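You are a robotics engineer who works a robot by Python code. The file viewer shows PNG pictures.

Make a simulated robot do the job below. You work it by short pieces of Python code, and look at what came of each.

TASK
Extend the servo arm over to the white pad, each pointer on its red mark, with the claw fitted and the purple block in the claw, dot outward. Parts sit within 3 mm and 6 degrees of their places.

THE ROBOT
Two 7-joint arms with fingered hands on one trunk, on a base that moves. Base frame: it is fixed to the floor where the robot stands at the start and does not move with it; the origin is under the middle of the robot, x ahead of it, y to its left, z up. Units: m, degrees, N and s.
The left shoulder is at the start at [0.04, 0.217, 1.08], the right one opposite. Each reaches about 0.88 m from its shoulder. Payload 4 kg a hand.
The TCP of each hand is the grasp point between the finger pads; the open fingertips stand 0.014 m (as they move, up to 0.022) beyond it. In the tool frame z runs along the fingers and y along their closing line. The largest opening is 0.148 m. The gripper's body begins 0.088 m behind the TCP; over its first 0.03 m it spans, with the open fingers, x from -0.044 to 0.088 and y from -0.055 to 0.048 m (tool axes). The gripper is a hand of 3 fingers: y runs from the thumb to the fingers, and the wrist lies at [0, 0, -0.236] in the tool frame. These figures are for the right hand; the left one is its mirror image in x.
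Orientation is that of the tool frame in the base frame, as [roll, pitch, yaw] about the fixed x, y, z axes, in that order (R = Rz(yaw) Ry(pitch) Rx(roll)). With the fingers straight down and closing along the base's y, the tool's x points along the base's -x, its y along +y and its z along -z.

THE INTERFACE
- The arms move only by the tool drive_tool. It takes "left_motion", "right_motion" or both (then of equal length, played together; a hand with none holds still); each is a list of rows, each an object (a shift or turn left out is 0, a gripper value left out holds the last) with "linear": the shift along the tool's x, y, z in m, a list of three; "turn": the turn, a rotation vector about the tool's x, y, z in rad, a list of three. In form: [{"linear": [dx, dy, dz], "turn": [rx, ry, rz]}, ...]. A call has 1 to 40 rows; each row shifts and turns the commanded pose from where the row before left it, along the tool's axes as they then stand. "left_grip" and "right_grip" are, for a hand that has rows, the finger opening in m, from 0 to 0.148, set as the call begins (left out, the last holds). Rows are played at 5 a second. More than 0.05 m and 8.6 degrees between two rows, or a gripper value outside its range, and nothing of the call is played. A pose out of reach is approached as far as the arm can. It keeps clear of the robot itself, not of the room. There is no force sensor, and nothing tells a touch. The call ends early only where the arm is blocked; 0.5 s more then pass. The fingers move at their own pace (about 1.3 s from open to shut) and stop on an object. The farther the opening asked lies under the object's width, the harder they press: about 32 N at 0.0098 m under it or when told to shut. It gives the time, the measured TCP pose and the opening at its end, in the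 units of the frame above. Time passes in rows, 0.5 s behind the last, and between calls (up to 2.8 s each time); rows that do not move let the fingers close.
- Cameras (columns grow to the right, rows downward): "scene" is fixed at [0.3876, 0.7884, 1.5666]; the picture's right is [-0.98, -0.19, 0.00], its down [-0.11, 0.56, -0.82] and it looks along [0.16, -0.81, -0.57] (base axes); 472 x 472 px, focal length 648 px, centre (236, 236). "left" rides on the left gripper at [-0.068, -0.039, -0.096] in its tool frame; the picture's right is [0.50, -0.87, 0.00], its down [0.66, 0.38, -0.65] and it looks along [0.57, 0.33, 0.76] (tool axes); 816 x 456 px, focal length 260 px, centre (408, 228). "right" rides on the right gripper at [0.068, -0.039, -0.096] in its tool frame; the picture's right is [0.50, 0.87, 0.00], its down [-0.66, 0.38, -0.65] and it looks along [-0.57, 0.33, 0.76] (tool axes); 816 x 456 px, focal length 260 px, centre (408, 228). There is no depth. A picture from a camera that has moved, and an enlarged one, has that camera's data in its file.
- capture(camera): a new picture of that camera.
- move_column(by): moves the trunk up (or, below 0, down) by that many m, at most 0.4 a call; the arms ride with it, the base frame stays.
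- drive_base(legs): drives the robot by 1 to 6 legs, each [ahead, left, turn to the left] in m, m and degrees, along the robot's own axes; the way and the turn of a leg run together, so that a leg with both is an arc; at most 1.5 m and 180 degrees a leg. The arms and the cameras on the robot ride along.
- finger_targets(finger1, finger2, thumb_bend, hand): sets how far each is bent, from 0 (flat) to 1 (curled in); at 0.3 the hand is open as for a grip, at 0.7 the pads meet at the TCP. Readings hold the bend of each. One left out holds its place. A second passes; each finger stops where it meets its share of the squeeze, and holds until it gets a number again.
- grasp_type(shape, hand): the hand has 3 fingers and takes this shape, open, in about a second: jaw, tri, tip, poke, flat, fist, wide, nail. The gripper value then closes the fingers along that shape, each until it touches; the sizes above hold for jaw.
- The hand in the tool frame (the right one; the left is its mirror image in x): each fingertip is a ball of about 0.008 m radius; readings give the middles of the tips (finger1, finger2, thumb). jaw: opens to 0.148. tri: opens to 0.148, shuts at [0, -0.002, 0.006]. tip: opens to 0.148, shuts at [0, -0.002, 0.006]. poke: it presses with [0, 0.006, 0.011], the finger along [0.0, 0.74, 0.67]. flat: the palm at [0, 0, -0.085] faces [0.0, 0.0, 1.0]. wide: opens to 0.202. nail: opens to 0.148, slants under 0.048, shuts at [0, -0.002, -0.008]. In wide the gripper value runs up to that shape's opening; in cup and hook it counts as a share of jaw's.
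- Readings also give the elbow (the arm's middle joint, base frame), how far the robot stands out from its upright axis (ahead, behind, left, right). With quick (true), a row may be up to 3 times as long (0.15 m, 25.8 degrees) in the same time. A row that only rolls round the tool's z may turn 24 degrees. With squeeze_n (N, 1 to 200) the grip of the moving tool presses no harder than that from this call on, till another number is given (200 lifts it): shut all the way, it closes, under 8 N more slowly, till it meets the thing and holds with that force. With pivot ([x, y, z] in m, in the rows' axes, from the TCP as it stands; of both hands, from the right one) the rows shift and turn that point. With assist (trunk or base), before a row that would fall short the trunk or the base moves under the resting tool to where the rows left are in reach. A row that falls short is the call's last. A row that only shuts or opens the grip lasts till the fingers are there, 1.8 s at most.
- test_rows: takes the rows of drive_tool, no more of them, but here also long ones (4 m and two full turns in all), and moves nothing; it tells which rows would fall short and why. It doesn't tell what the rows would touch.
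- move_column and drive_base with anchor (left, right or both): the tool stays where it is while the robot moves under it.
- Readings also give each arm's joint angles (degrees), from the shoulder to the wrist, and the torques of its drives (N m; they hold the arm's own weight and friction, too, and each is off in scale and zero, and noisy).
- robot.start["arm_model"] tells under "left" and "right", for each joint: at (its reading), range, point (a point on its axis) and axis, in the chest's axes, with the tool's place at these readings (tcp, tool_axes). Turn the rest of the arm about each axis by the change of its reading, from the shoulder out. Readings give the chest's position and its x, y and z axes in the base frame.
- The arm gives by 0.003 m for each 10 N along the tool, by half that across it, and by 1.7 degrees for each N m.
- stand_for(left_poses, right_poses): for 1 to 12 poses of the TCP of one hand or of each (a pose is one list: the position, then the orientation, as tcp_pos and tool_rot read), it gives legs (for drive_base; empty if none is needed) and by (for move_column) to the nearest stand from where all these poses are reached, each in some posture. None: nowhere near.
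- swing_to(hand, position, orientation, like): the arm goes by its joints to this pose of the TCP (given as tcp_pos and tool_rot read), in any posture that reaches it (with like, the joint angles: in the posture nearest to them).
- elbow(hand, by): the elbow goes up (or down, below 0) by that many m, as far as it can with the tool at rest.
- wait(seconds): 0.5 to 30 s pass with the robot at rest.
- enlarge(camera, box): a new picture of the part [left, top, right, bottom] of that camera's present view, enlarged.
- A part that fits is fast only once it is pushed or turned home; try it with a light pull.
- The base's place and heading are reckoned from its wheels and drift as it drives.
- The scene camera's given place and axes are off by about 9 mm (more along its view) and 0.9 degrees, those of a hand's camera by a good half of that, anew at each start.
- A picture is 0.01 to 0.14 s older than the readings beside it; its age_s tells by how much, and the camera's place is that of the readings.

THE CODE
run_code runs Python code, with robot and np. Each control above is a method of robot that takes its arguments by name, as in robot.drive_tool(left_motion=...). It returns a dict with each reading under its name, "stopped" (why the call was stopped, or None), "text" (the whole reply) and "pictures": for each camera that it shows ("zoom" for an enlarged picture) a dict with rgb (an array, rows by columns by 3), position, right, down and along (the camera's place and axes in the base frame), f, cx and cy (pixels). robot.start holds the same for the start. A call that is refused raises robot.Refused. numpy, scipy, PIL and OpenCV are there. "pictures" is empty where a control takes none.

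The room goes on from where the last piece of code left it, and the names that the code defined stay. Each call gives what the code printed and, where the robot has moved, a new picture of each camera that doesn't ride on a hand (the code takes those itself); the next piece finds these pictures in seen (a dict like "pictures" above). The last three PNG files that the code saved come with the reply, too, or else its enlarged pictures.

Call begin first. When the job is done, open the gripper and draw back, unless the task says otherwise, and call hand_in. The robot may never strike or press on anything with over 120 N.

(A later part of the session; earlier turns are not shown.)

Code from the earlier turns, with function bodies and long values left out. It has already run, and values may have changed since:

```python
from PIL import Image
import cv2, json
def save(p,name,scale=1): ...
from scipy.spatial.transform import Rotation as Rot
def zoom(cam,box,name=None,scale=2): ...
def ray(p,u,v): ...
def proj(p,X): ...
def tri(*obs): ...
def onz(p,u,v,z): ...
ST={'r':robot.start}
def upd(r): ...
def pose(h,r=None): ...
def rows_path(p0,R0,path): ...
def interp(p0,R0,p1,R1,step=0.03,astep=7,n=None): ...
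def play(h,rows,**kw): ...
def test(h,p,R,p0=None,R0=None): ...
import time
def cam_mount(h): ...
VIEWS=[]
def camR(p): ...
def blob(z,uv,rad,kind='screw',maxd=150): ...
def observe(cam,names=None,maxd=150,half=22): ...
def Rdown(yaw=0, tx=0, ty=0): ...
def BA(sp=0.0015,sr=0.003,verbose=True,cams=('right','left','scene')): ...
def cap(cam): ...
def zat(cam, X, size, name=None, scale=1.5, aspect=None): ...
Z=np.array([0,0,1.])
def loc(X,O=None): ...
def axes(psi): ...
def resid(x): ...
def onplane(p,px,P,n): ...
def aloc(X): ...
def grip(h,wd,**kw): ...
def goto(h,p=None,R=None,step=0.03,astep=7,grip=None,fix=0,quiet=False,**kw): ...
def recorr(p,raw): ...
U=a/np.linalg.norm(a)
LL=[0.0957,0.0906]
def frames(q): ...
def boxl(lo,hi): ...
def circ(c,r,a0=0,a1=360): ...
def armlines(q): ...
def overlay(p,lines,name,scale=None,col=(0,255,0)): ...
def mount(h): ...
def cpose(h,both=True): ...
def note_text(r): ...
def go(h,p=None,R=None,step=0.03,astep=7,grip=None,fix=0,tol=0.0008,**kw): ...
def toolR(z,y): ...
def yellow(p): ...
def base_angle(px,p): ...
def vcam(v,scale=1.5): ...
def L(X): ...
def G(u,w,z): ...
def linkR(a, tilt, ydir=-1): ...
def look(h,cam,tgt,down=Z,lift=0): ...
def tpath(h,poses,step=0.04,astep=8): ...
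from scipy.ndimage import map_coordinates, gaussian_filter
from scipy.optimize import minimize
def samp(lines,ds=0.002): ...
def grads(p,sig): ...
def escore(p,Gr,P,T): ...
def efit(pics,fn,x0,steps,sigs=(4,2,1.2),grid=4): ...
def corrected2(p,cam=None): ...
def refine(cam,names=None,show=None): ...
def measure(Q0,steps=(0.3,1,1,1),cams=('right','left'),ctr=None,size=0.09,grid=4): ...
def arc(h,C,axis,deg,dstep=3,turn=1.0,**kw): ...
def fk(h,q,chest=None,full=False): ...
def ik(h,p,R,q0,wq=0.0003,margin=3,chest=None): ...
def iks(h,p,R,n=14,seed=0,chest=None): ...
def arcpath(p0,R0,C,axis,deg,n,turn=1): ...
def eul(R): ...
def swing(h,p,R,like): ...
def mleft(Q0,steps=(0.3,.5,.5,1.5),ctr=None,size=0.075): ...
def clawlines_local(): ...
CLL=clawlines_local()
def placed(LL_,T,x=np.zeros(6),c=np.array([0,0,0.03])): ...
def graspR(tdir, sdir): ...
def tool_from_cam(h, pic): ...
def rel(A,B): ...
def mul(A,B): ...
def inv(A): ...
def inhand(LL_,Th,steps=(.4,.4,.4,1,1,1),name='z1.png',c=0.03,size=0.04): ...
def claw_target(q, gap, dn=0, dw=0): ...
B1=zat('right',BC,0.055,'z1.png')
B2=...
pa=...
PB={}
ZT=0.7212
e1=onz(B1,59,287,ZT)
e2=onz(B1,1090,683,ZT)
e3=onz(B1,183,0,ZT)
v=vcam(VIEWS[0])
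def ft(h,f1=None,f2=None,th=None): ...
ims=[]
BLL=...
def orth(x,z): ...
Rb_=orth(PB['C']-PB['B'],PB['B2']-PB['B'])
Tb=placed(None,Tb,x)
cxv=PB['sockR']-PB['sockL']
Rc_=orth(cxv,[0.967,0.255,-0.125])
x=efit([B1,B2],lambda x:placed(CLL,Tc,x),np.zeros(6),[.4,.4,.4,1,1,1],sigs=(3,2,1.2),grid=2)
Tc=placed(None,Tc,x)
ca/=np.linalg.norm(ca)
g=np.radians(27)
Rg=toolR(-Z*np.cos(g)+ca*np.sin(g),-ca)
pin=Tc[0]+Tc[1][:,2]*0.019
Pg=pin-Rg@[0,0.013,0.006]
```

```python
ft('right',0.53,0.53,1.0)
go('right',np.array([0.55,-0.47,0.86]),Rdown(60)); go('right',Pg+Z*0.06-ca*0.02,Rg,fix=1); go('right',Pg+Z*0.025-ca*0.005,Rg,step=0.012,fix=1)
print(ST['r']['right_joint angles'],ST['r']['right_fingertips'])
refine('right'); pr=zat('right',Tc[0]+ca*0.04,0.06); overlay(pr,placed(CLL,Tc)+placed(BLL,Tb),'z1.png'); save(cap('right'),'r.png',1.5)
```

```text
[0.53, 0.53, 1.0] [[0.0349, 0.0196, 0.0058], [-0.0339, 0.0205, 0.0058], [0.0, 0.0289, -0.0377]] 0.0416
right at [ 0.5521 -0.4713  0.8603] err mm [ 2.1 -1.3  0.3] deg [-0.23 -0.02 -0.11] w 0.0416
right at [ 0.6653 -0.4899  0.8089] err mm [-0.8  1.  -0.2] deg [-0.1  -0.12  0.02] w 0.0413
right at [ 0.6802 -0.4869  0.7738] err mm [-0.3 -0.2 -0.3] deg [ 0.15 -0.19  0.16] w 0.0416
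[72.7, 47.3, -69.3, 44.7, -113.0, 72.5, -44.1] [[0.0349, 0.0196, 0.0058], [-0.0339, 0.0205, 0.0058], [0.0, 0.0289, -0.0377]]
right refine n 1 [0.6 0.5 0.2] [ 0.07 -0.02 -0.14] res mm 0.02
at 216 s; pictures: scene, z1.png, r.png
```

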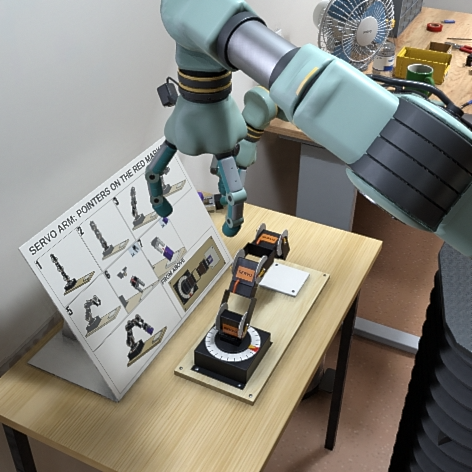

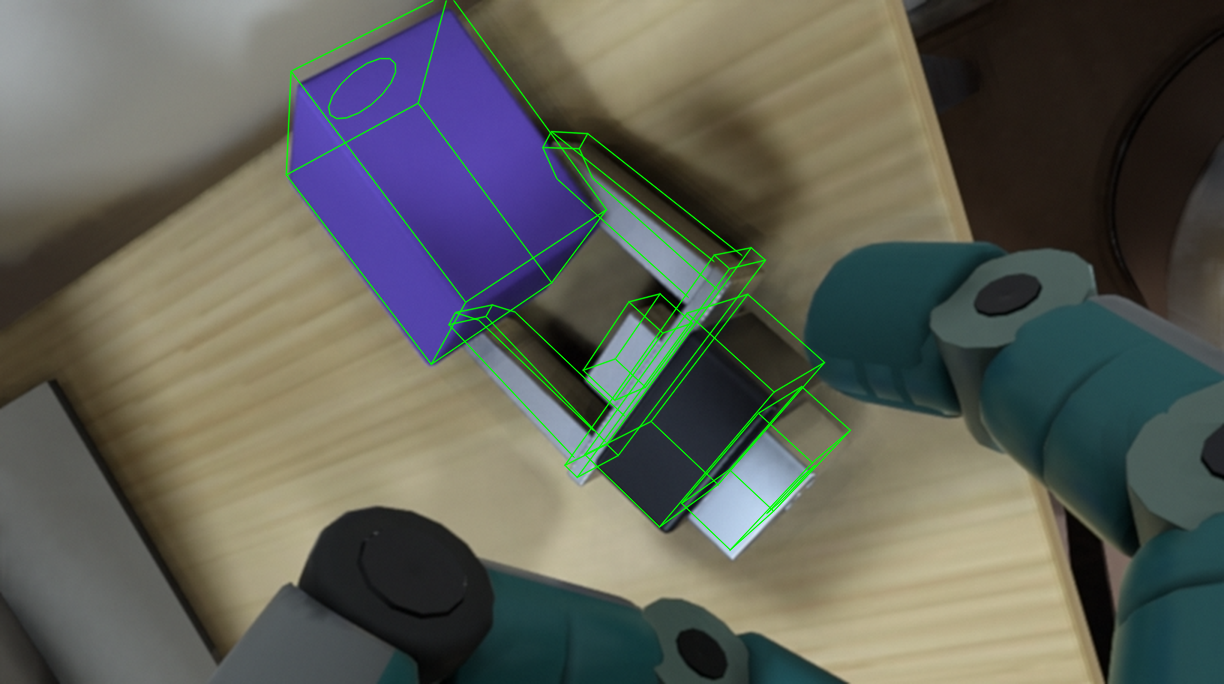

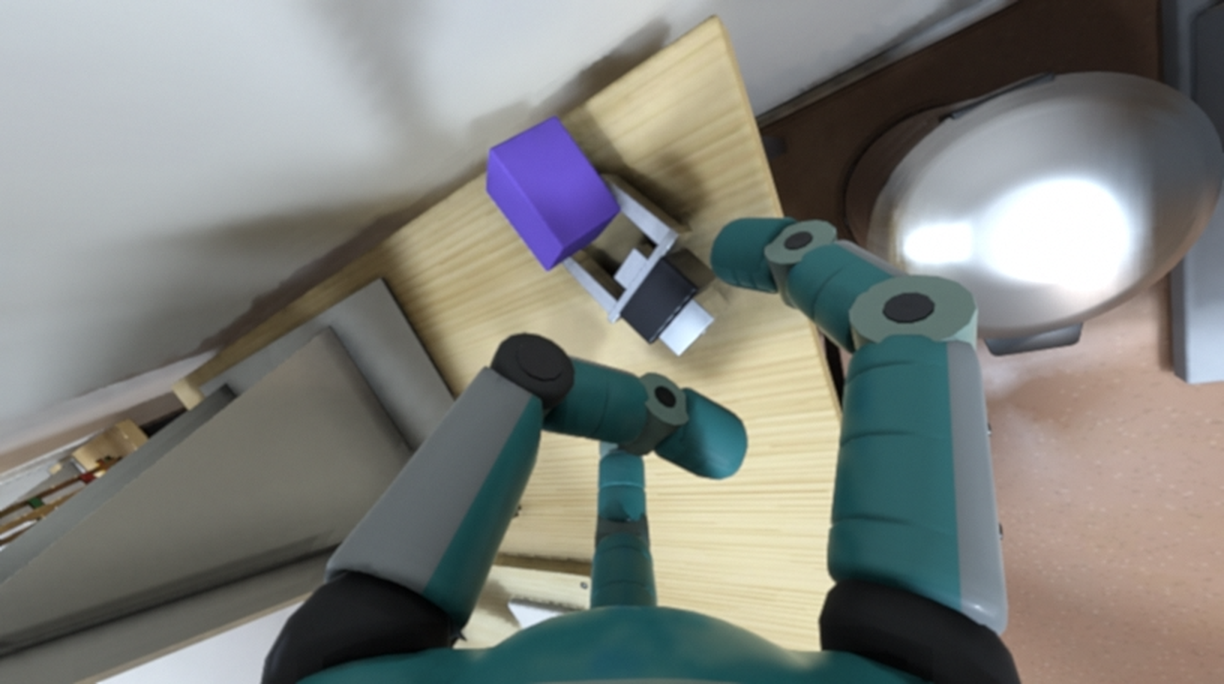

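```python
x=efit([pr],lambda x:placed(CLL,Tc,x),np.zeros(6),[.7,0,.7,0,1,0],sigs=(4,2,1.2),grid=3); print(x); Tc=placed(None,Tc,x)
pin=Tc[0]+Tc[1][:,2]*0.018; pin[2]=0.7378; Pg=pin-Rg@[0,0.013,0.006]
go('right',Pg,Rg,step=0.008,fix=1,squeeze_n=12)
print(ST['r']['right_fingertips'])
ft('right',0.58,0.58); ft('right',0.62,0.62)
refine('right'); pr=zat('right',Tc[0]+ca*0.04,0.06); overlay(pr,placed(CLL,Tc)+placed(BLL,Tb),'z1.png');
```

```text
[ 1.023   0.     -1.2667  0.      0.1893  0.    ]
right at [ 0.6828 -0.4849  0.7484] err mm [-0.1  0.1 -0.7] deg [-0.08 -0.18 -0.22] w 0.0416
[[0.0349, 0.0196, 0.0058], [-0.0339, 0.0205, 0.0058], [0.0, 0.0289, -0.0377]]
[0.57, 0.57, 1.0] [[0.0286, 0.0152, 0.0056], [-0.0278, 0.0167, 0.006], [0.0, 0.0289, -0.0377]] 0.0387
[0.61, 0.61, 1.0] [[0.021, 0.0118, 0.0073], [-0.0212, 0.0124, 0.0065], [0.0, 0.0289, -0.0377]] 0.038
right refine n 0 [0. 0. 0.] [0. 0. 0.] res mm None
at 220 s; pictures: scene, z1.png
```

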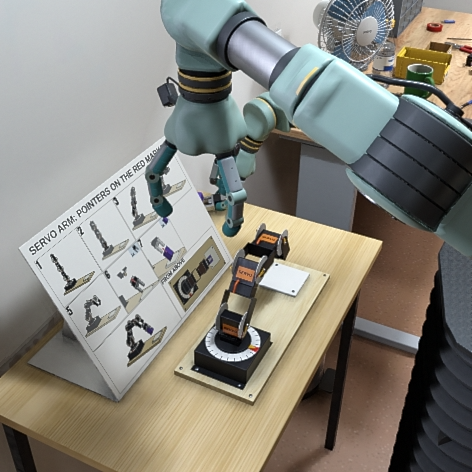

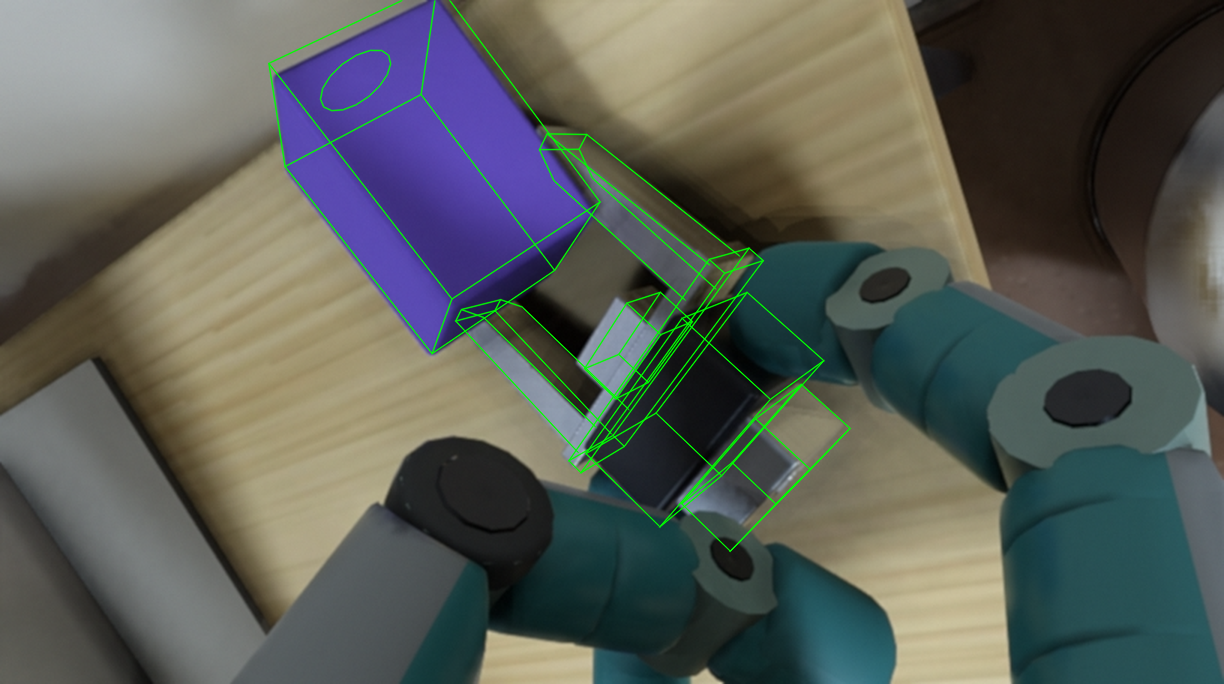

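```python
ft('right',0.632,0.632)
p,R=cpose('right'); go('right',p-ca*0.025,step=0.0025); print(ST['r']['right_fingertips'])
save(cap('right'),'r.png',1.5)
```

```text
[0.61, 0.61, 1.0] [[0.0219, 0.0124, 0.0075], [-0.0215, 0.0108, 0.0074], [0.0, 0.0289, -0.0377]] 0.0373
right at [ 0.6577 -0.4916  0.7474] err mm [-1.2  0.5 -1.2] deg [ 0.03  0.03 -0.05] w 0.0374
[[0.0213, 0.0132, 0.0069], [-0.0215, 0.0108, 0.0074], [0.0, 0.0289, -0.0377]]
at 223 s; pictures: scene, r.png
```

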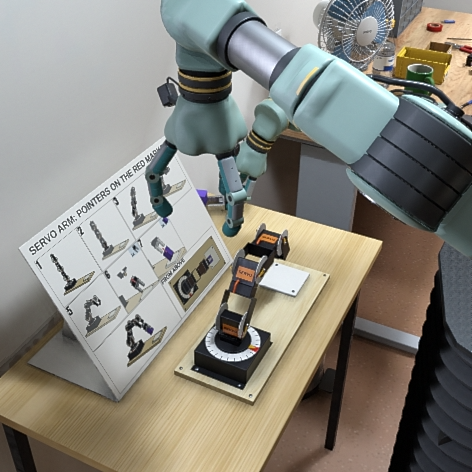

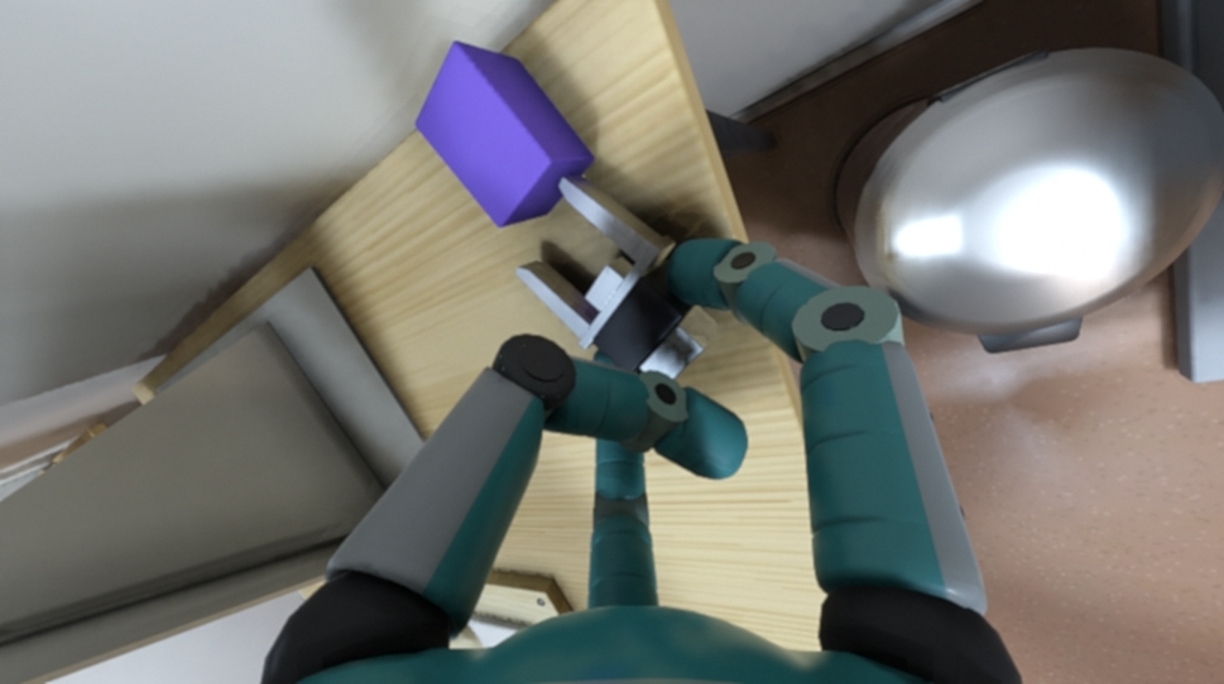

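```python
c0=cap('right'); Tt=tool_from_cam('right',c0); T=(Tc[0]-ca*0.025,Tc[1]); pr=zat('right',T[0]+ca*0.035,0.045)
x=efit([pr],lambda x:placed(CLL,T,x),np.zeros(6),[.7,.7,.7,3,1.5,1.5],sigs=(6,3,1.2),grid=5); print(x); T=placed(None,T,x); print(T)
overlay(pr,placed(CLL,T),'z1.png'); Th=rel(Tt,T)
```

```text
[ 0.0954  2.0104  0.0243 -5.0732 -1.4195 -0.3439]
(array([ 0.6331, -0.4987,  0.738 ]), array([[-0.2624,  0.0521,  0.9636],
       [ 0.9649,  0.029 ,  0.2611],
       [-0.0144,  0.9982, -0.0579]]))
at 223 s; pictures: z1.png
```

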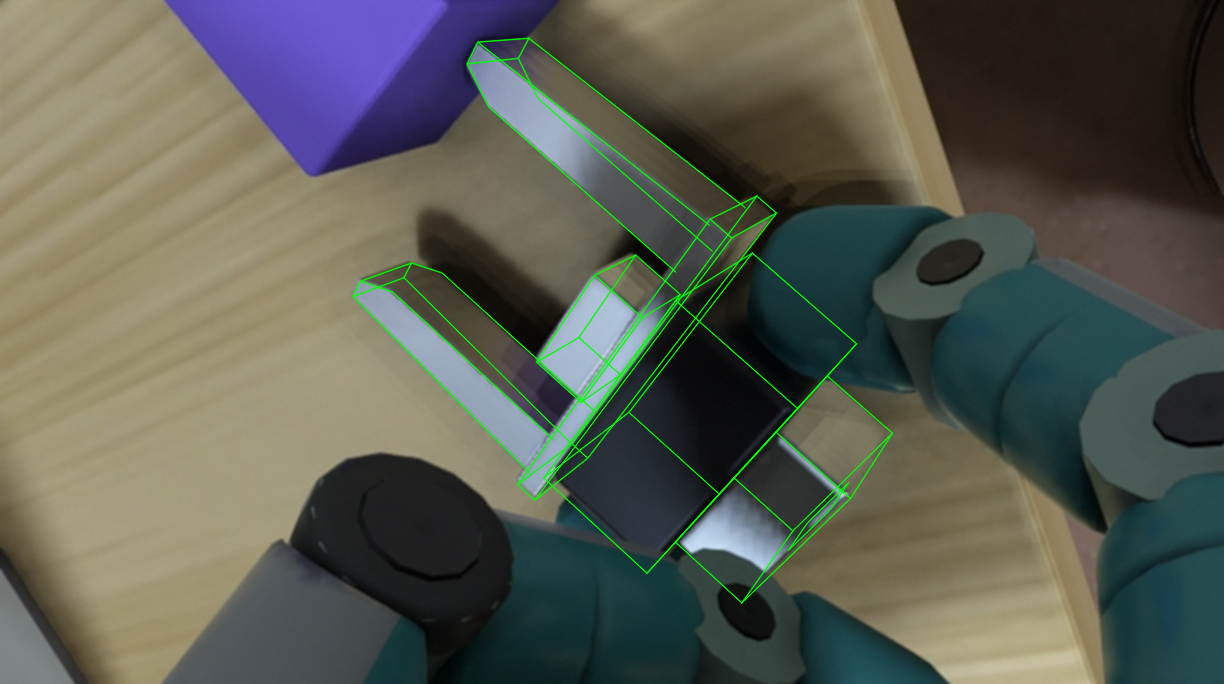

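```python
p,R=cpose('right'); go('right',p+Z*0.005-ca*0.01,step=0.004)
Th=inhand(CLL,Th,steps=(.4,.4,.4,2,1,1),c=0.035,size=0.045)
p,R=cpose('right'); tgt=G(0.385,0.10,p[2]); go('right',tgt,step=0.012)
Th=inhand(CLL,Th,steps=(.4,.4,.4,2,1,1),c=0.035,size=0.045,name='z2.png'); print(ST['r']['right_fingertips'],ST['r']['time_s'])
upd(robot.wait(seconds=10))
Th=inhand(CLL,Th,steps=(.4,.4,.4,2,1,1),c=0.035,size=0.045,name='z3.png'); print(ST['r']['right_fingertips'],ST['r']['time_s']); print(mul(cpose('right'),Th))
```

```text
right at [ 0.6481 -0.496   0.7521] err mm [ 0.  -1.6 -0.3] deg [-0.02  0.1  -0.  ] w 0.0374
in-hand change [ 0.7783 -4.07    0.4994  3.2807 -3.3728  1.1266]
right at [ 0.5385 -0.405   0.7541] err mm [-1.8 -0.6  2. ] deg [-0.14  0.49  0.5 ] w 0.0377
in-hand change [-0.1419 -0.4472 -0.2025 -0.9867 -0.4929  0.0372]
[[0.0205, 0.0143, 0.0068], [-0.0226, 0.0116, 0.0069], [0.0, 0.0289, -0.0377]] 227.8
in-hand change [ 0.0401 -0.0468 -0.0631  0.4704  0.1304  0.0502]
[[0.0205, 0.0143, 0.0068], [-0.0226, 0.0116, 0.0069], [0.0, 0.0289, -0.0377]] 237.8
(array([ 0.5134, -0.41  ,  0.7419]), array([[-0.2064,  0.1136,  0.9719],
       [ 0.9788,  0.0232,  0.205 ],
       [ 0.0004,  0.9933, -0.1159]]))
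at 238 s; pictures: scene, z1.png, z2.png, z3.png
```

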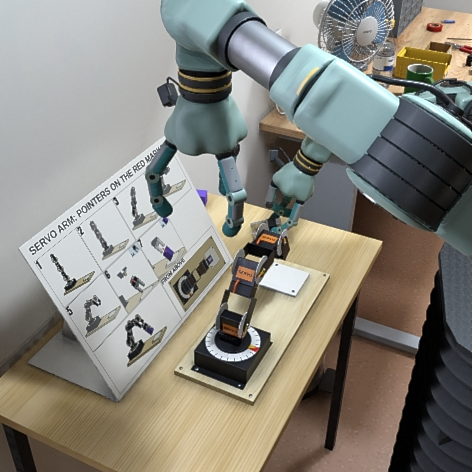

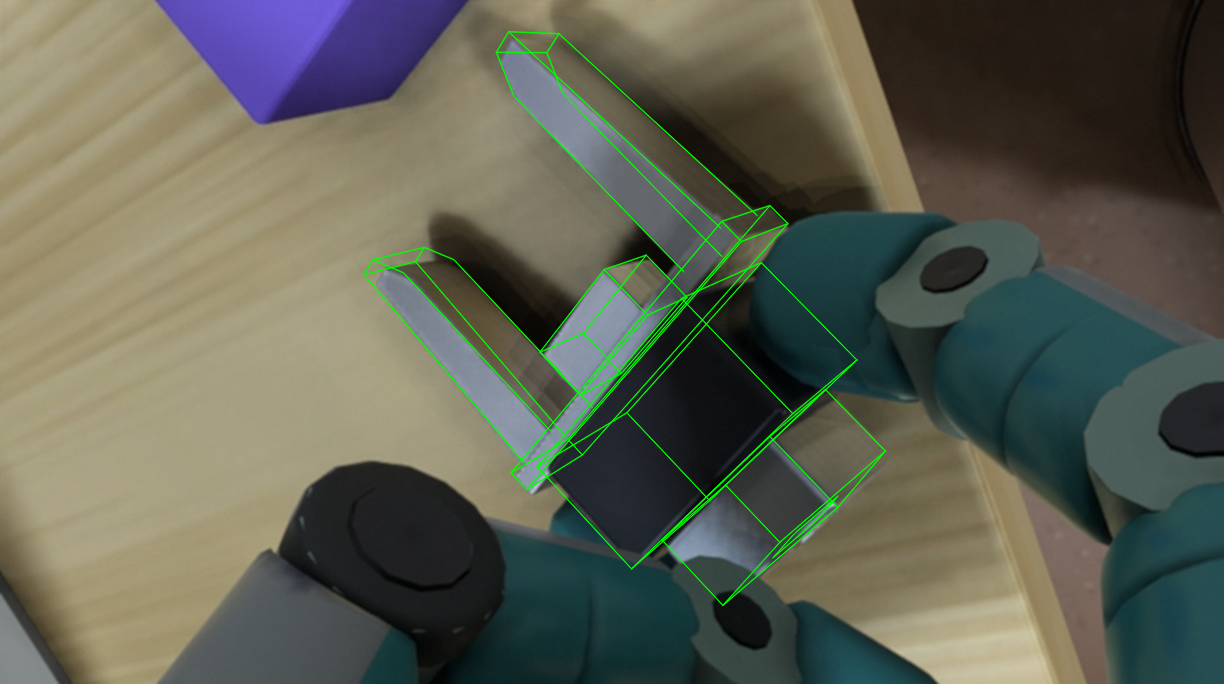

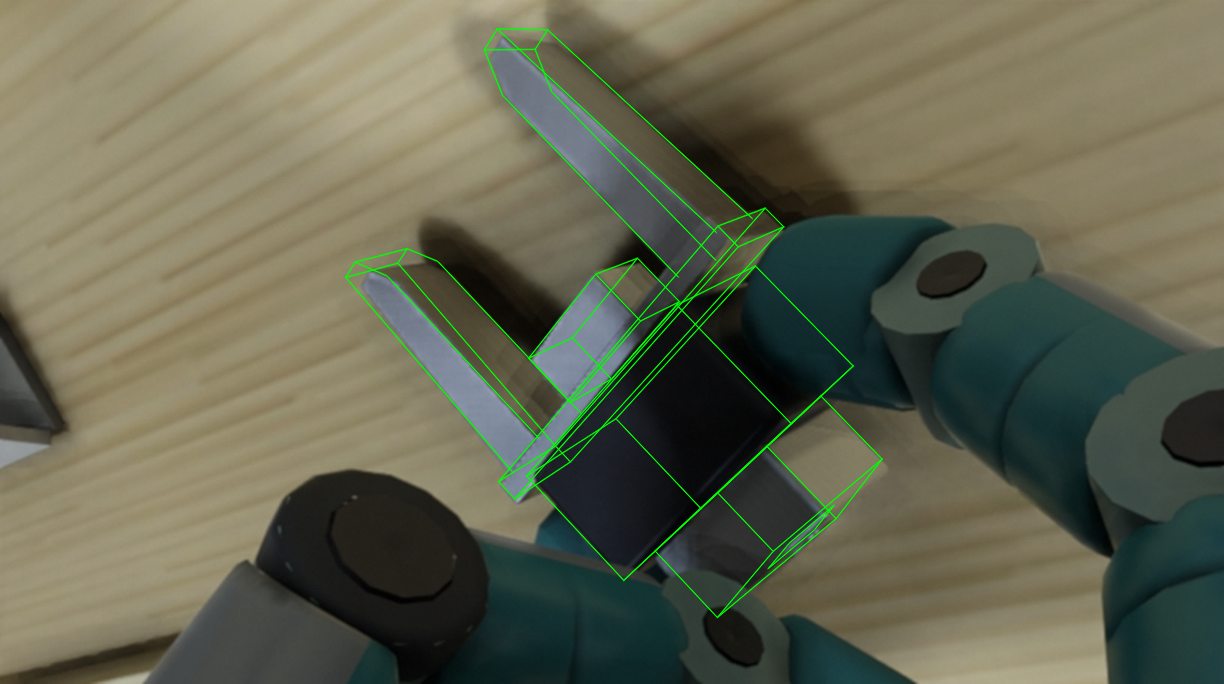

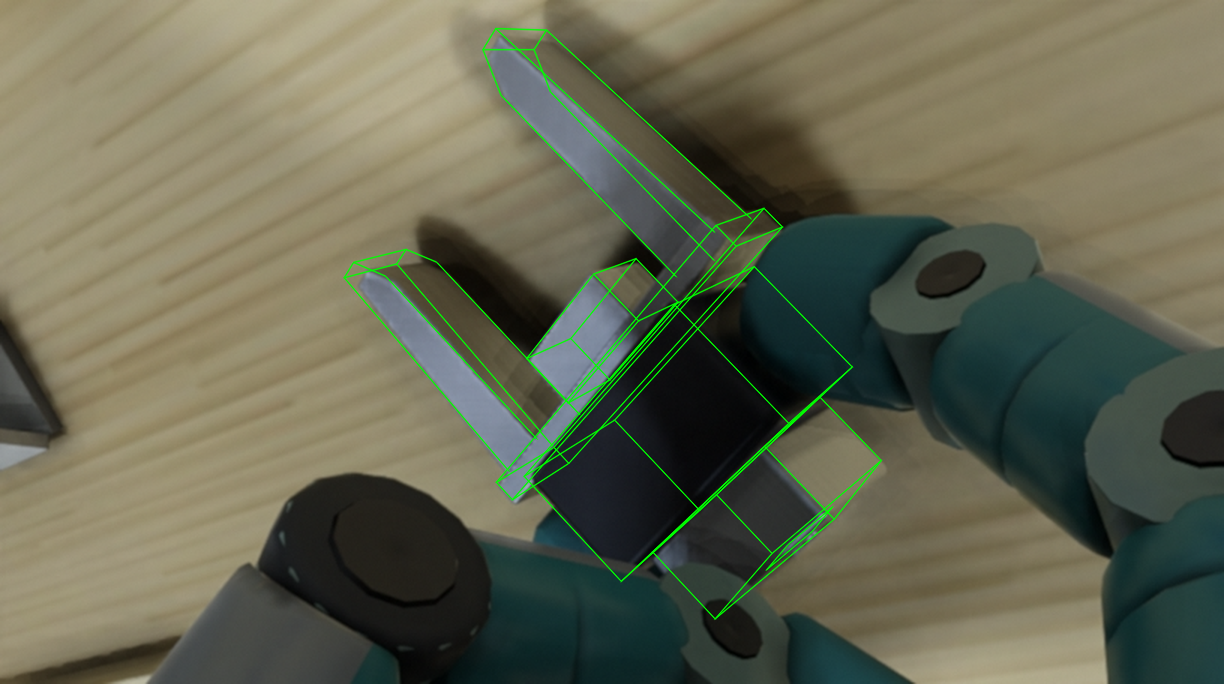

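```python
p,R=cpose('right'); go('right',[p[0],p[1],0.7475],step=0.003); ft('right',0.53,0.53)
Tc=mul(cpose('right'),Th)
p,R=cpose('right'); go('right',p+Z*0.05,step=0.012)
CLB=[([-.0108,-.0108,0],[.0108,.0108,.0115]),([-.016,-.013,.0115],[.016,.013,.030]),([-.024,-.008,.030],[.024,.008,.0333]),([-.0078,-.006,.0333],[.0078,.006,.0414]),([.0154,-.006,.0333],[.0212,.006,.0660]),([-.0212,-.006,.0333],[-.0154,.006,.0660])]
BLB=[([-.015,-.015,0],[.015,.015,.042])]
def obbs(B,T): return [(T[0],T[1],np.array(lo),np.array(hi)) for lo,hi in B]
def armboxes(q):
    F=frames(q); out=[]
    for i in(1,2,3):
        B=[([-.0123,-.025,-.008],[.0123,-.023,.0455]),([-.0123,.023,-.008],[.0123,.025,.0455]),([-.0123,-.025,.0435],[.0123,.025,.0455])]
        if i<3: B+=[([-.0105,-.02,.0455],[.0105,.02,LL[i-1]+.0105])]
        else: B+=[([-.0122,-.0124,.0455],[.0122,.0124,.0495]),([-.004,-.004,.0495],[.004,.004,.0594])]
        out+=obbs(B,F[i])
        for a in(0,30,60):
            M=F[i][1]@Rot.from_euler('y',a,degrees=True).as_matrix()
            out+=obbs([([-.017,-.0215,-.017],[.017,-.0203,.017]),([-.017,.0203,-.017],[.017,.0215,.017])],(F[i][0],M))
    return out
def visible(P,cam,B,eps=0.0004):
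    vis=np.ones(len(P),bool)
    for o,R,lo,hi in B:
        a=(cam-o)@R; b=(P-o)@R; d=b-a; d[np.abs(d)<1e-9]=1e-9
        t0=(lo+eps-a)/d; t1=(hi-eps-a)/d; tn=np.minimum(t0,t1).max(1); tf=np.maximum(t0,t1).min(1)
        vis&=~((tn<tf)&(tn<1)&(tf>0))
    return vis
def teal(p):
    hsv=cv2.cvtColor(p['rgb'].astype(np.uint8),cv2.COLOR_RGB2HSV); m=((hsv[...,0]>72)&(hsv[...,0]<100)&(hsv[...,1]>90)&(hsv[...,2]>18)).astype(np.uint8)
    return cv2.dilate(cv2.morphologyEx(m,cv2.MORPH_OPEN,np.ones((5,5))),np.ones((5,5)))>0
def vfit(pics,fn,bfn,x0,steps,sigs=(4,2,1.0),grid=2,ds=0.001,cap_=0.08):
    x=np.array(x0,float); steps=np.array(steps,float); idx=np.nonzero(steps)[0]; masks=[teal(p) for p in pics]
    for j,sig in enumerate(sigs):
        Gs=[grads(p,sig) for p in pics]; P,T=samp(fn(x),ds); sel=[]
        for p,m in zip(pics,masks):
            q=dict(p);q['scale']=1; uv=proj(q,P).astype(int); H,Wd=m.shape
            ins=(uv[:,0]>2)&(uv[:,0]<Wd-3)&(uv[:,1]>2)&(uv[:,1]<H-3)
            sel.append(ins&visible(P,p['position'],bfn(x))&~m[np.clip(uv[:,1],0,H-1),np.clip(uv[:,0],0,Wd-1)])
        segs=np.vstack([np.stack([l[:-1],l[1:]],1) for l in fn(x)]); ns=np.maximum(1,np.round(np.linalg.norm(segs[:,1]-segs[:,0],axis=1)/ds)).astype(int)
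        ii=np.repeat(np.arange(len(segs)),ns); tt=np.concatenate([(np.arange(n)+.5)/n for n in ns])[:,None]
        def f(y):
            sg=np.vstack([np.stack([l[:-1],l[1:]],1) for l in fn(y)]); A=sg[ii,0]; D=sg[ii,1]-A; P=A+D*tt; tot=0
            for p,g,s_ in zip(pics,Gs,sel):
                q=dict(p);q['scale']=1; a=proj(q,P[s_]); t=proj(q,P[s_]+D[s_]*0.01)-a; t/=np.linalg.norm(t,axis=1)[:,None]+1e-12; c=[a[:,1]-.5,a[:,0]-.5]; s=0
                for k in range(3): s=s+(-t[:,1]*map_coordinates(g[0][...,k],c,order=1)+t[:,0]*map_coordinates(g[1][...,k],c,order=1))**2
                s=np.sqrt(s); tot+=np.sum(s/(s+cap_))
            return -tot
        def full(v): y=x.copy(); y[idx]+=v*steps[idx]; return y
        if j==0 and grid:
            for rep in range(2):
                for i in idx: x=min([x+np.eye(len(x))[i]*steps[i]*k for k in range(-grid,grid+1)],key=f)
        for rep in range(2):
            s=minimize(lambda v:f(full(v)),np.zeros(len(idx)),method='Nelder-Mead',options=dict(initial_simplex=np.vstack([np.zeros(len(idx)),np.eye(len(idx))*0.6**j*(1,-1)[rep]]),xatol=0.02,fatol=0.01,maxfev=400)); x=full(s.x)
    return x
def vover(p,lines,B,name,scale=1.5):
    P,T=samp(lines,0.0007); v=visible(P,p['position'],B); return overlay(p,[np.array([a-t*0.0002,a+t*0.0002]) for a,t in zip(P[v],T[v])],name,scale)
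def pfit(pics,LL_,B,T,steps=(.5,.5,.5,1.5,1.5,1.5),extra=[],**kw):
    x=vfit(pics,lambda x:placed(LL_,T,x),lambda x:obbs(B,placed(None,T,x))+extra,np.zeros(6),steps,**kw); print('pose change',x); return placed(None,T,x)
refine('right'); pr=zat('right',Tc[0]+Tc[1][:,2]*0.035,0.045); Tc=(Tc[0]-Z*0.002,Tc[1])
t=time.time(); Tc=pfit([pr],CLL,CLB,Tc,grid=4); print(Tc,time.time()-t); vover(pr,placed(CLL,Tc),obbs(CLB,Tc),'z1.png');
```

```text
right at [ 0.541  -0.4057  0.7479] err mm [ 2.4 -0.8  0.4] deg [-0.04 -0.05 -0.06] w 0.0373
[0.53, 0.53, 1.0] [[0.0345, 0.0194, 0.0066], [-0.0341, 0.0196, 0.0064], [0.0, 0.0289, -0.0377]] 0.0414
right at [ 0.5405 -0.4066  0.7955] err mm [-0.6 -1.7 -2. ] deg [-0.11  0.    0.04] w 0.0416
right refine n 1 [-0.1  0.1  0.2] [0.06 0.   0.03] res mm 0.01
pose change [-1.6825  4.5481 -2.1677 -8.3198  2.1717 -0.2196]
(array([ 0.5147, -0.4132,  0.7337]), array([[-0.2431, -0.0288,  0.9697],
       [ 0.9704, -0.0062,  0.2428],
       [-0.0013,  0.9996,  0.0295]])) 2.6694834232330322
at 242 s; pictures: scene, z1.png
```

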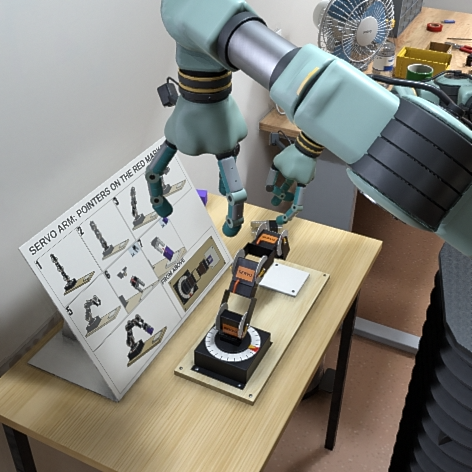

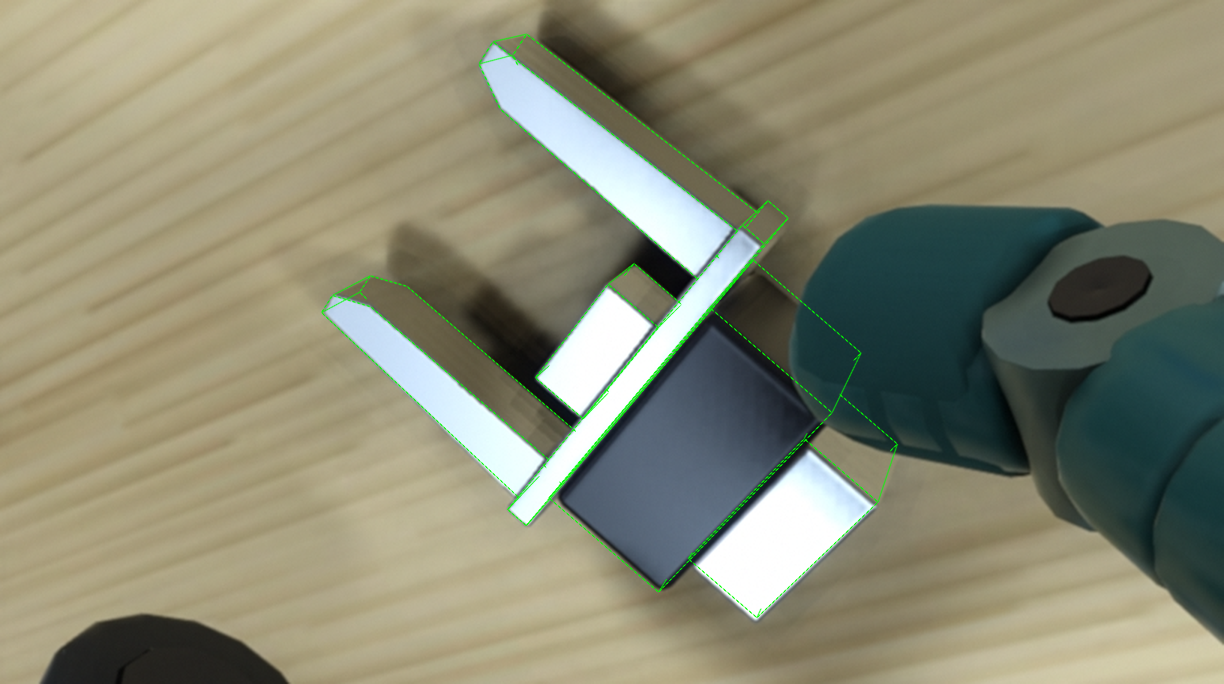

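```python
g=np.radians(38); bx=np.array([1.,0,0]); Rg=toolR(-Z*np.cos(g)+bx*np.sin(g),-bx)
t=tpath('right',[(np.array([0.60,-0.46,0.82]),Rg),(np.array([0.70,-0.485,0.80]),Rg),(np.array([0.745,-0.485,0.755]),Rg)])
go('right',[0.60,-0.46,0.82],Rg); go('right',[0.70,-0.485,0.80],Rg,fix=1)
refine('right'); pr=zat('right',[0.735,-0.485,0.735],0.05); Tb=(np.array([0.7135,-0.486,0.7362]),orth([0,1,0],[1,0,0]))
Tb=pfit([pr],BLL[:-1],BLB,Tb,steps=(1.5,0,1.5,0,2,0),grid=5,sigs=(6,3,1.2)); print(Tb); vover(pr,placed(BLL,Tb),obbs(BLB,Tb),'z1.png'); print(ST['r']['right_joint angles'])
```

```text
8 every row is in reach
right fingertips at the last pose, as now bent (base frame): [[0.733, -0.517, 0.74], [0.733, -0.449, 0.739], [0.698, -0.483, 0.768]]
right at [ 0.6    -0.4591  0.8198] err mm [ 0.   0.9 -0.2] deg [ 0.07 -0.3  -0.3 ] w 0.0416
right at [ 0.6989 -0.4862  0.7994] err mm [-1.1 -1.2 -0.6] deg [-0.12 -0.01  0.04] w 0.0416
right refine n 0 [0. 0. 0.] [0. 0. 0.] res mm None
pose change [-5.4866  0.     -6.1273  0.      3.1486  0.    ]
(array([ 0.7074, -0.4931,  0.7362]), array([[-0.0549,  0.    ,  0.9985],
       [ 0.9985,  0.    ,  0.0549],
       [ 0.    ,  1.    ,  0.    ]]))
[67.0, 52.2, -63.6, 62.5, -128.0, 61.5, -7.8]
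at 245 s; pictures: scene, z1.png
```

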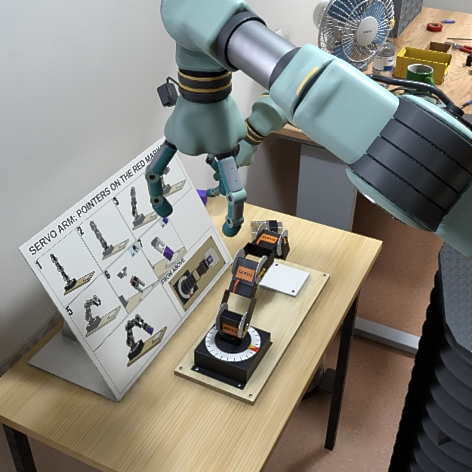

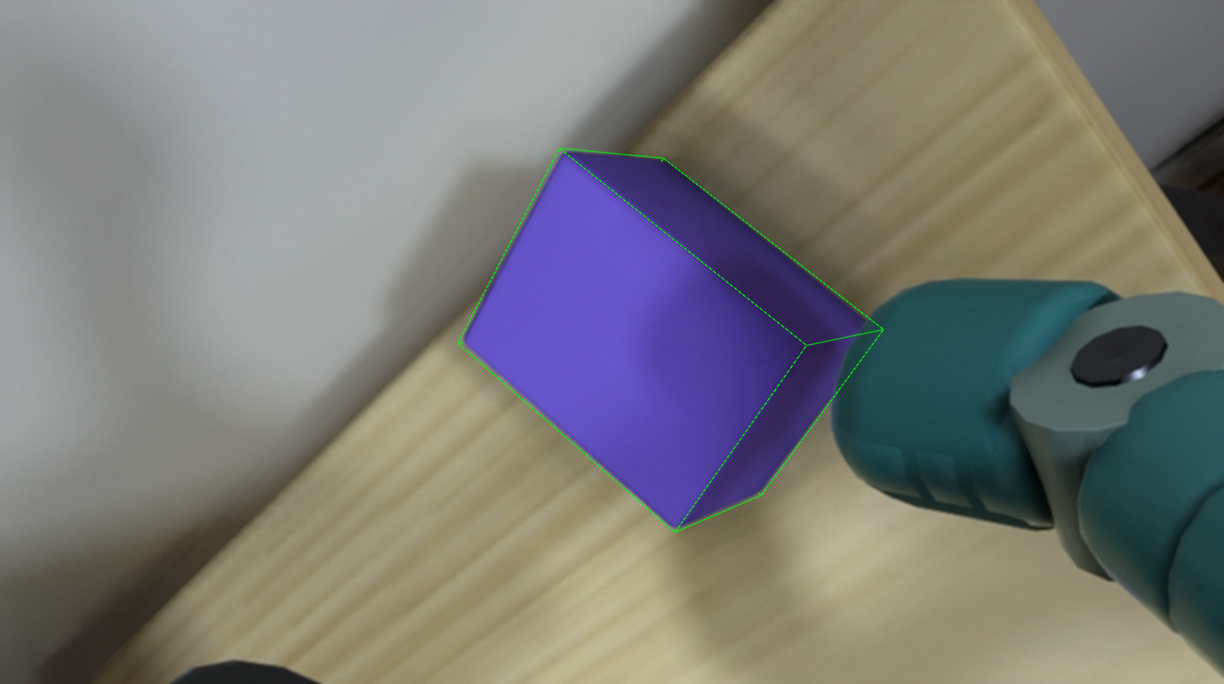

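```python
bx=Tb[1][:,2]; Rg=toolR(-Z*np.cos(g)+bx*np.sin(g),-bx); pin=Tb[0]+bx*0.019; pin[2]=0.7395; Pg=pin-Rg@[0,0.012,0.006]
go('right',Pg+Z*0.03-bx*0.005,Rg,step=0.015,fix=1); go('right',Pg,Rg,step=0.008,fix=1)
ft('right',0.585,0.585); ft('right',0.64,0.64)
pr=zat('right',Tb[0]+bx*0.02,0.045); Tb=pfit([pr],BLL[:-1],BLB,Tb,steps=(.7,0,.7,0,1.5,0)); vover(pr,placed(BLL,Tb),obbs(BLB,Tb),'z1.png'); Thb=rel(tool_from_cam('right',pr),Tb)
```

```text
right at [ 0.7263 -0.4921  0.7813] err mm [-0.9 -0.1 -0.3] deg [-0.23 -0.16  0.09] w 0.0416
right at [ 0.7296 -0.4917  0.7509] err mm [-2.5  0.1 -0.8] deg [ 0.18 -0.05 -0.15] w 0.0416
[0.58, 0.58, 1.0] [[0.0271, 0.0157, 0.0061], [-0.0261, 0.0155, 0.0061], [0.0, 0.0289, -0.0377]] 0.0386
[0.61, 0.62, 1.0] [[0.0213, 0.0122, 0.0083], [-0.0202, 0.0098, 0.0071], [0.0, 0.0289, -0.0377]] 0.0384
pose change [-0.8975  0.      2.0251  0.     -1.1131  0.    ]
at 253 s; pictures: scene, z1.png
```

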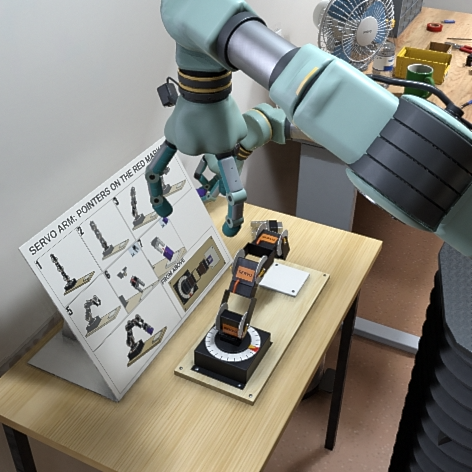

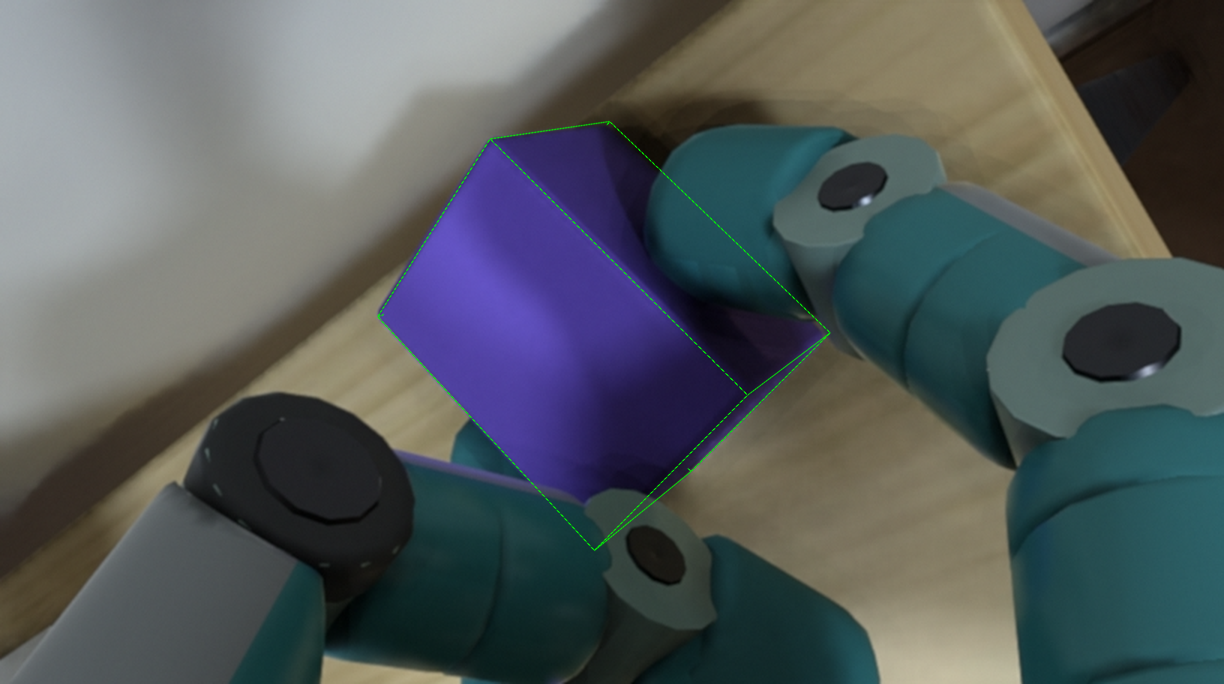

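```python
def inhand(LL_,B,Th,steps=(.4,.4,.4,1,1,1),name='z1.png',c=0.03,size=0.045,**kw):
    c0=cap('right'); Tt=tool_from_cam('right',c0); T=mul(Tt,Th); pr=zat('right',T[0]+T[1][:,2]*c,size)
    T=pfit([pr],LL_,B,T,steps,**kw); vover(pr,placed(LL_,T),obbs(B,T),name); print(ST['r']['right_fingertips']); return rel(Tt,T)
p,R=cpose('right'); go('right',p+[-0.02,0.005,0.003],step=0.004); go('right',p+[-0.07,0.02,0.012],step=0.008)
Thb=inhand(BLL[:-1],BLB,Thb,c=0.02,steps=(.7,.7,.7,2,2,2))
p,R=cpose('right'); R2=Rot.from_euler('z',-55,degrees=True).as_matrix()@R; P2=G(0.385,-0.025,p[2]+0.03)
t=tpath('right',[(p+Z*0.03,R),(P2,R2),(P2-Z*0.04,R2)])
if 'every row' in t and ST['r']['right_fingertips'][0][0]>0.019:
    go('right',p+Z*0.03,step=0.008); go('right',P2,R2,step=0.012,astep=4)
    Thb=inhand(BLL[:-1],BLB,Thb,c=0.02,steps=(.7,.7,.7,2,2,2),name='z2.png'); print(mul(cpose('right'),Thb))
```

```text
right at [ 0.7094 -0.4884  0.7555] err mm [-0.5 -1.4  0.7] deg [ 0.04 -0.02  0.01] w 0.0381
right at [ 0.6607 -0.4718  0.765 ] err mm [0.9 0.3 1.2] deg [ 0.01 -0.02  0.07] w 0.0381
pose change [-0.5594 -0.501  -1.7844 -1.11   -2.0034  3.3049]
[[0.0211, 0.0128, 0.0077], [-0.0208, 0.011, 0.0082], [0.0, 0.0289, -0.0377]]
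10 right hand would fall short: row 10 (row 10: joint 3, 5 at its end (1 is at the shoulder); short by 0.021 m and 1.0 degrees; another posture of the arm reaches the last pose; with assist the robot looks for a place from which the rows are in reach)
right fingertips at the last pose, as now bent (base frame): [[0.4, -0.381, 0.739], [0.434, -0.357, 0.74], [0.391, -0.336, 0.765]]
at 257 s; pictures: scene, z1.png
```

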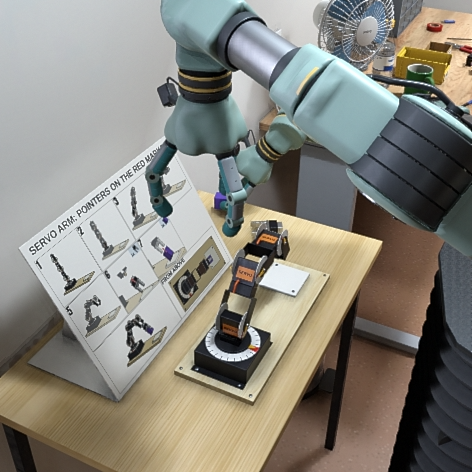

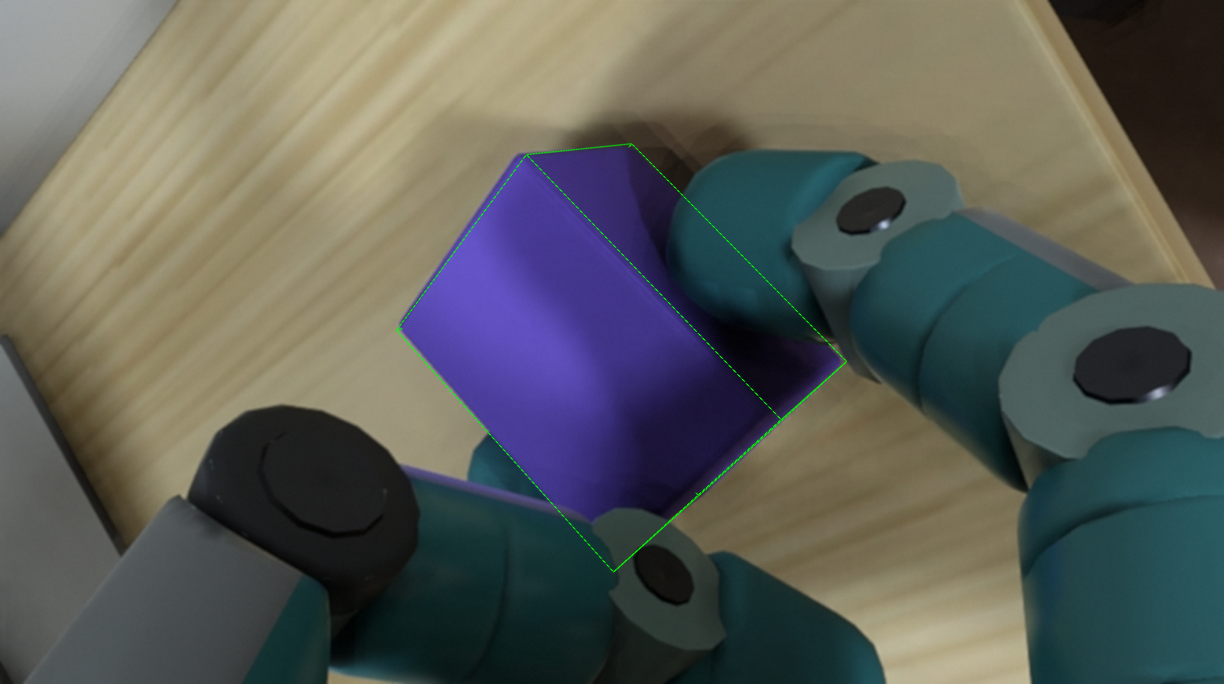

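```python
Rins=linkR(150,-25); F=frames([0,38,50,62]); d3=F[3][1][:,2]; n3=F[3][1][:,0]
Pins=F[3][0]+d3*(0.0495+0.0834-0.012)-Rins@[0,0.012,0.006]
p,R=cpose('right'); g=np.radians(25); R25=toolR(-Z*np.cos(g)+bx*np.sin(g),-bx)
print(ST['r']['right_joint angles'])
t=tpath('right',[(p,R25),(p+[-0.03,0.02,0.08],R25),(Pins+U*0.09+Z*0.06,Rins),(Pins+d3*0.03,Rins),(Pins,Rins)])
iks('right',Pins,Rins,n=12);
```

```text
[59.3, 57.5, -62.5, 73.6, -128.5, 57.0, -2.4]
24 every row is in reach
right fingertips at the last pose, as now bent (base frame): [[0.469, -0.202, 0.789], [0.508, -0.214, 0.788], [0.486, -0.22, 0.836]]
   margin 38 [  87.   61. -104.  106.  121.  -53.  -28.] elbow [ 0.24 -0.52  1.06]
   margin 38 [ 43.  53. -40. 106. 115. -92. -10.] elbow [ 0.22 -0.5   0.92]
   margin 28 [  97.   59. -119.  106.  -78.   45.  123.] elbow [ 0.25 -0.52  1.09]
   margin 3 [ -58.  144.   12.  106. -157.  -24. -109.] elbow [ 0.31 -0.43  1.21]
   margin 3 [  99.  -20.  121.  106.  -41. -115. -123.] elbow [ 0.39 -0.12  1.12]
at 257 s; pictures: scene
```

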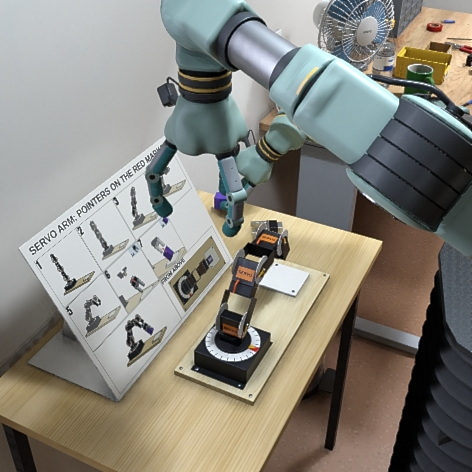

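```python
p,R=cpose('right'); go('right',[0.662,-0.452,0.757],step=0.006); go('right',[0.662,-0.452,0.7505],step=0.003); ft('right',0.53,0.53)
Tb=mul(cpose('right'),Thb)
go('right',[0.65,-0.452,0.81],step=0.012)
pr=zat('right',Tb[0]+bx*0.02,0.045); Tb=(np.array([Tb[0][0],Tb[0][1],0.7362]),orth(np.cross(Z,Tb[1][:,2]),[Tb[1][0,2],Tb[1][1,2],0]))
Tb=pfit([pr],BLL[:-1],BLB,Tb,steps=(1,0,1,0,2,0),grid=4); print(Tb); vover(pr,placed(BLL,Tb),obbs(BLB,Tb),'z1.png')
ca=Tc[1][:,2].copy(); ca[2]=0; ca/=np.linalg.norm(ca); Rg=graspR(-Z,-ca); Pg=Tc[0]+ca*0.033; Pg[2]=0.7402
print('pick'); S=iks('right',Pg,Rg,n=16)
```

```text
right at [ 0.6613 -0.4526  0.7555] err mm [-0.7 -0.6 -1.5] deg [ 0.01  0.1  -0.06] w 0.0378
right at [ 0.6626 -0.4524  0.7508] err mm [ 0.6 -0.4  0.3] deg [-0.15 -0.12 -0.01] w 0.0378
[0.53, 0.54, 1.0] [[0.0327, 0.0188, 0.0072], [-0.0338, 0.0192, 0.0059], [0.0, 0.0289, -0.0377]] 0.0417
right at [ 0.65   -0.4512  0.8105] err mm [-0.   0.8  0.5] deg [-0.12 -0.01 -0.  ] w 0.0417
pose change [-0.2762  0.      0.2582  0.      1.4321  0.    ]
(array([ 0.6401, -0.4537,  0.7362]), array([[-0.0261,  0.    ,  0.9997],
       [ 0.9997,  0.    ,  0.0261],
       [ 0.    ,  1.    ,  0.    ]]))
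pick
   margin 53 [  64.   50.  -64.   75.  109. -111.  -17.] elbow [ 0.28 -0.48  0.98]
   margin 37 [  54.   44.  -41.   75.  105. -127.  -13.] elbow [ 0.28 -0.46  0.93]
   margin 29 [  94.   50. -118.   75. -103.   79.  106.] elbow [ 0.3  -0.48  1.08]
   margin 18 [ 59.  -5.  53.  75.  77. 141.  -0.] elbow [ 0.36 -0.21  0.9 ]
   margin 17 [ 60.  -6.  55.  75.  77. 138.   0.] elbow [ 0.36 -0.2   0.91]
   margin 13 [  90.  -10.  110.   75.  -71.  -83. -114.] elbow [ 0.41 -0.18  1.07]
   margin 11 [  75.  -12.   84.   75.  -41. -108. -102.] elbow [ 0.39 -0.17  0.99]
at 262 s; pictures: scene, z1.png
```

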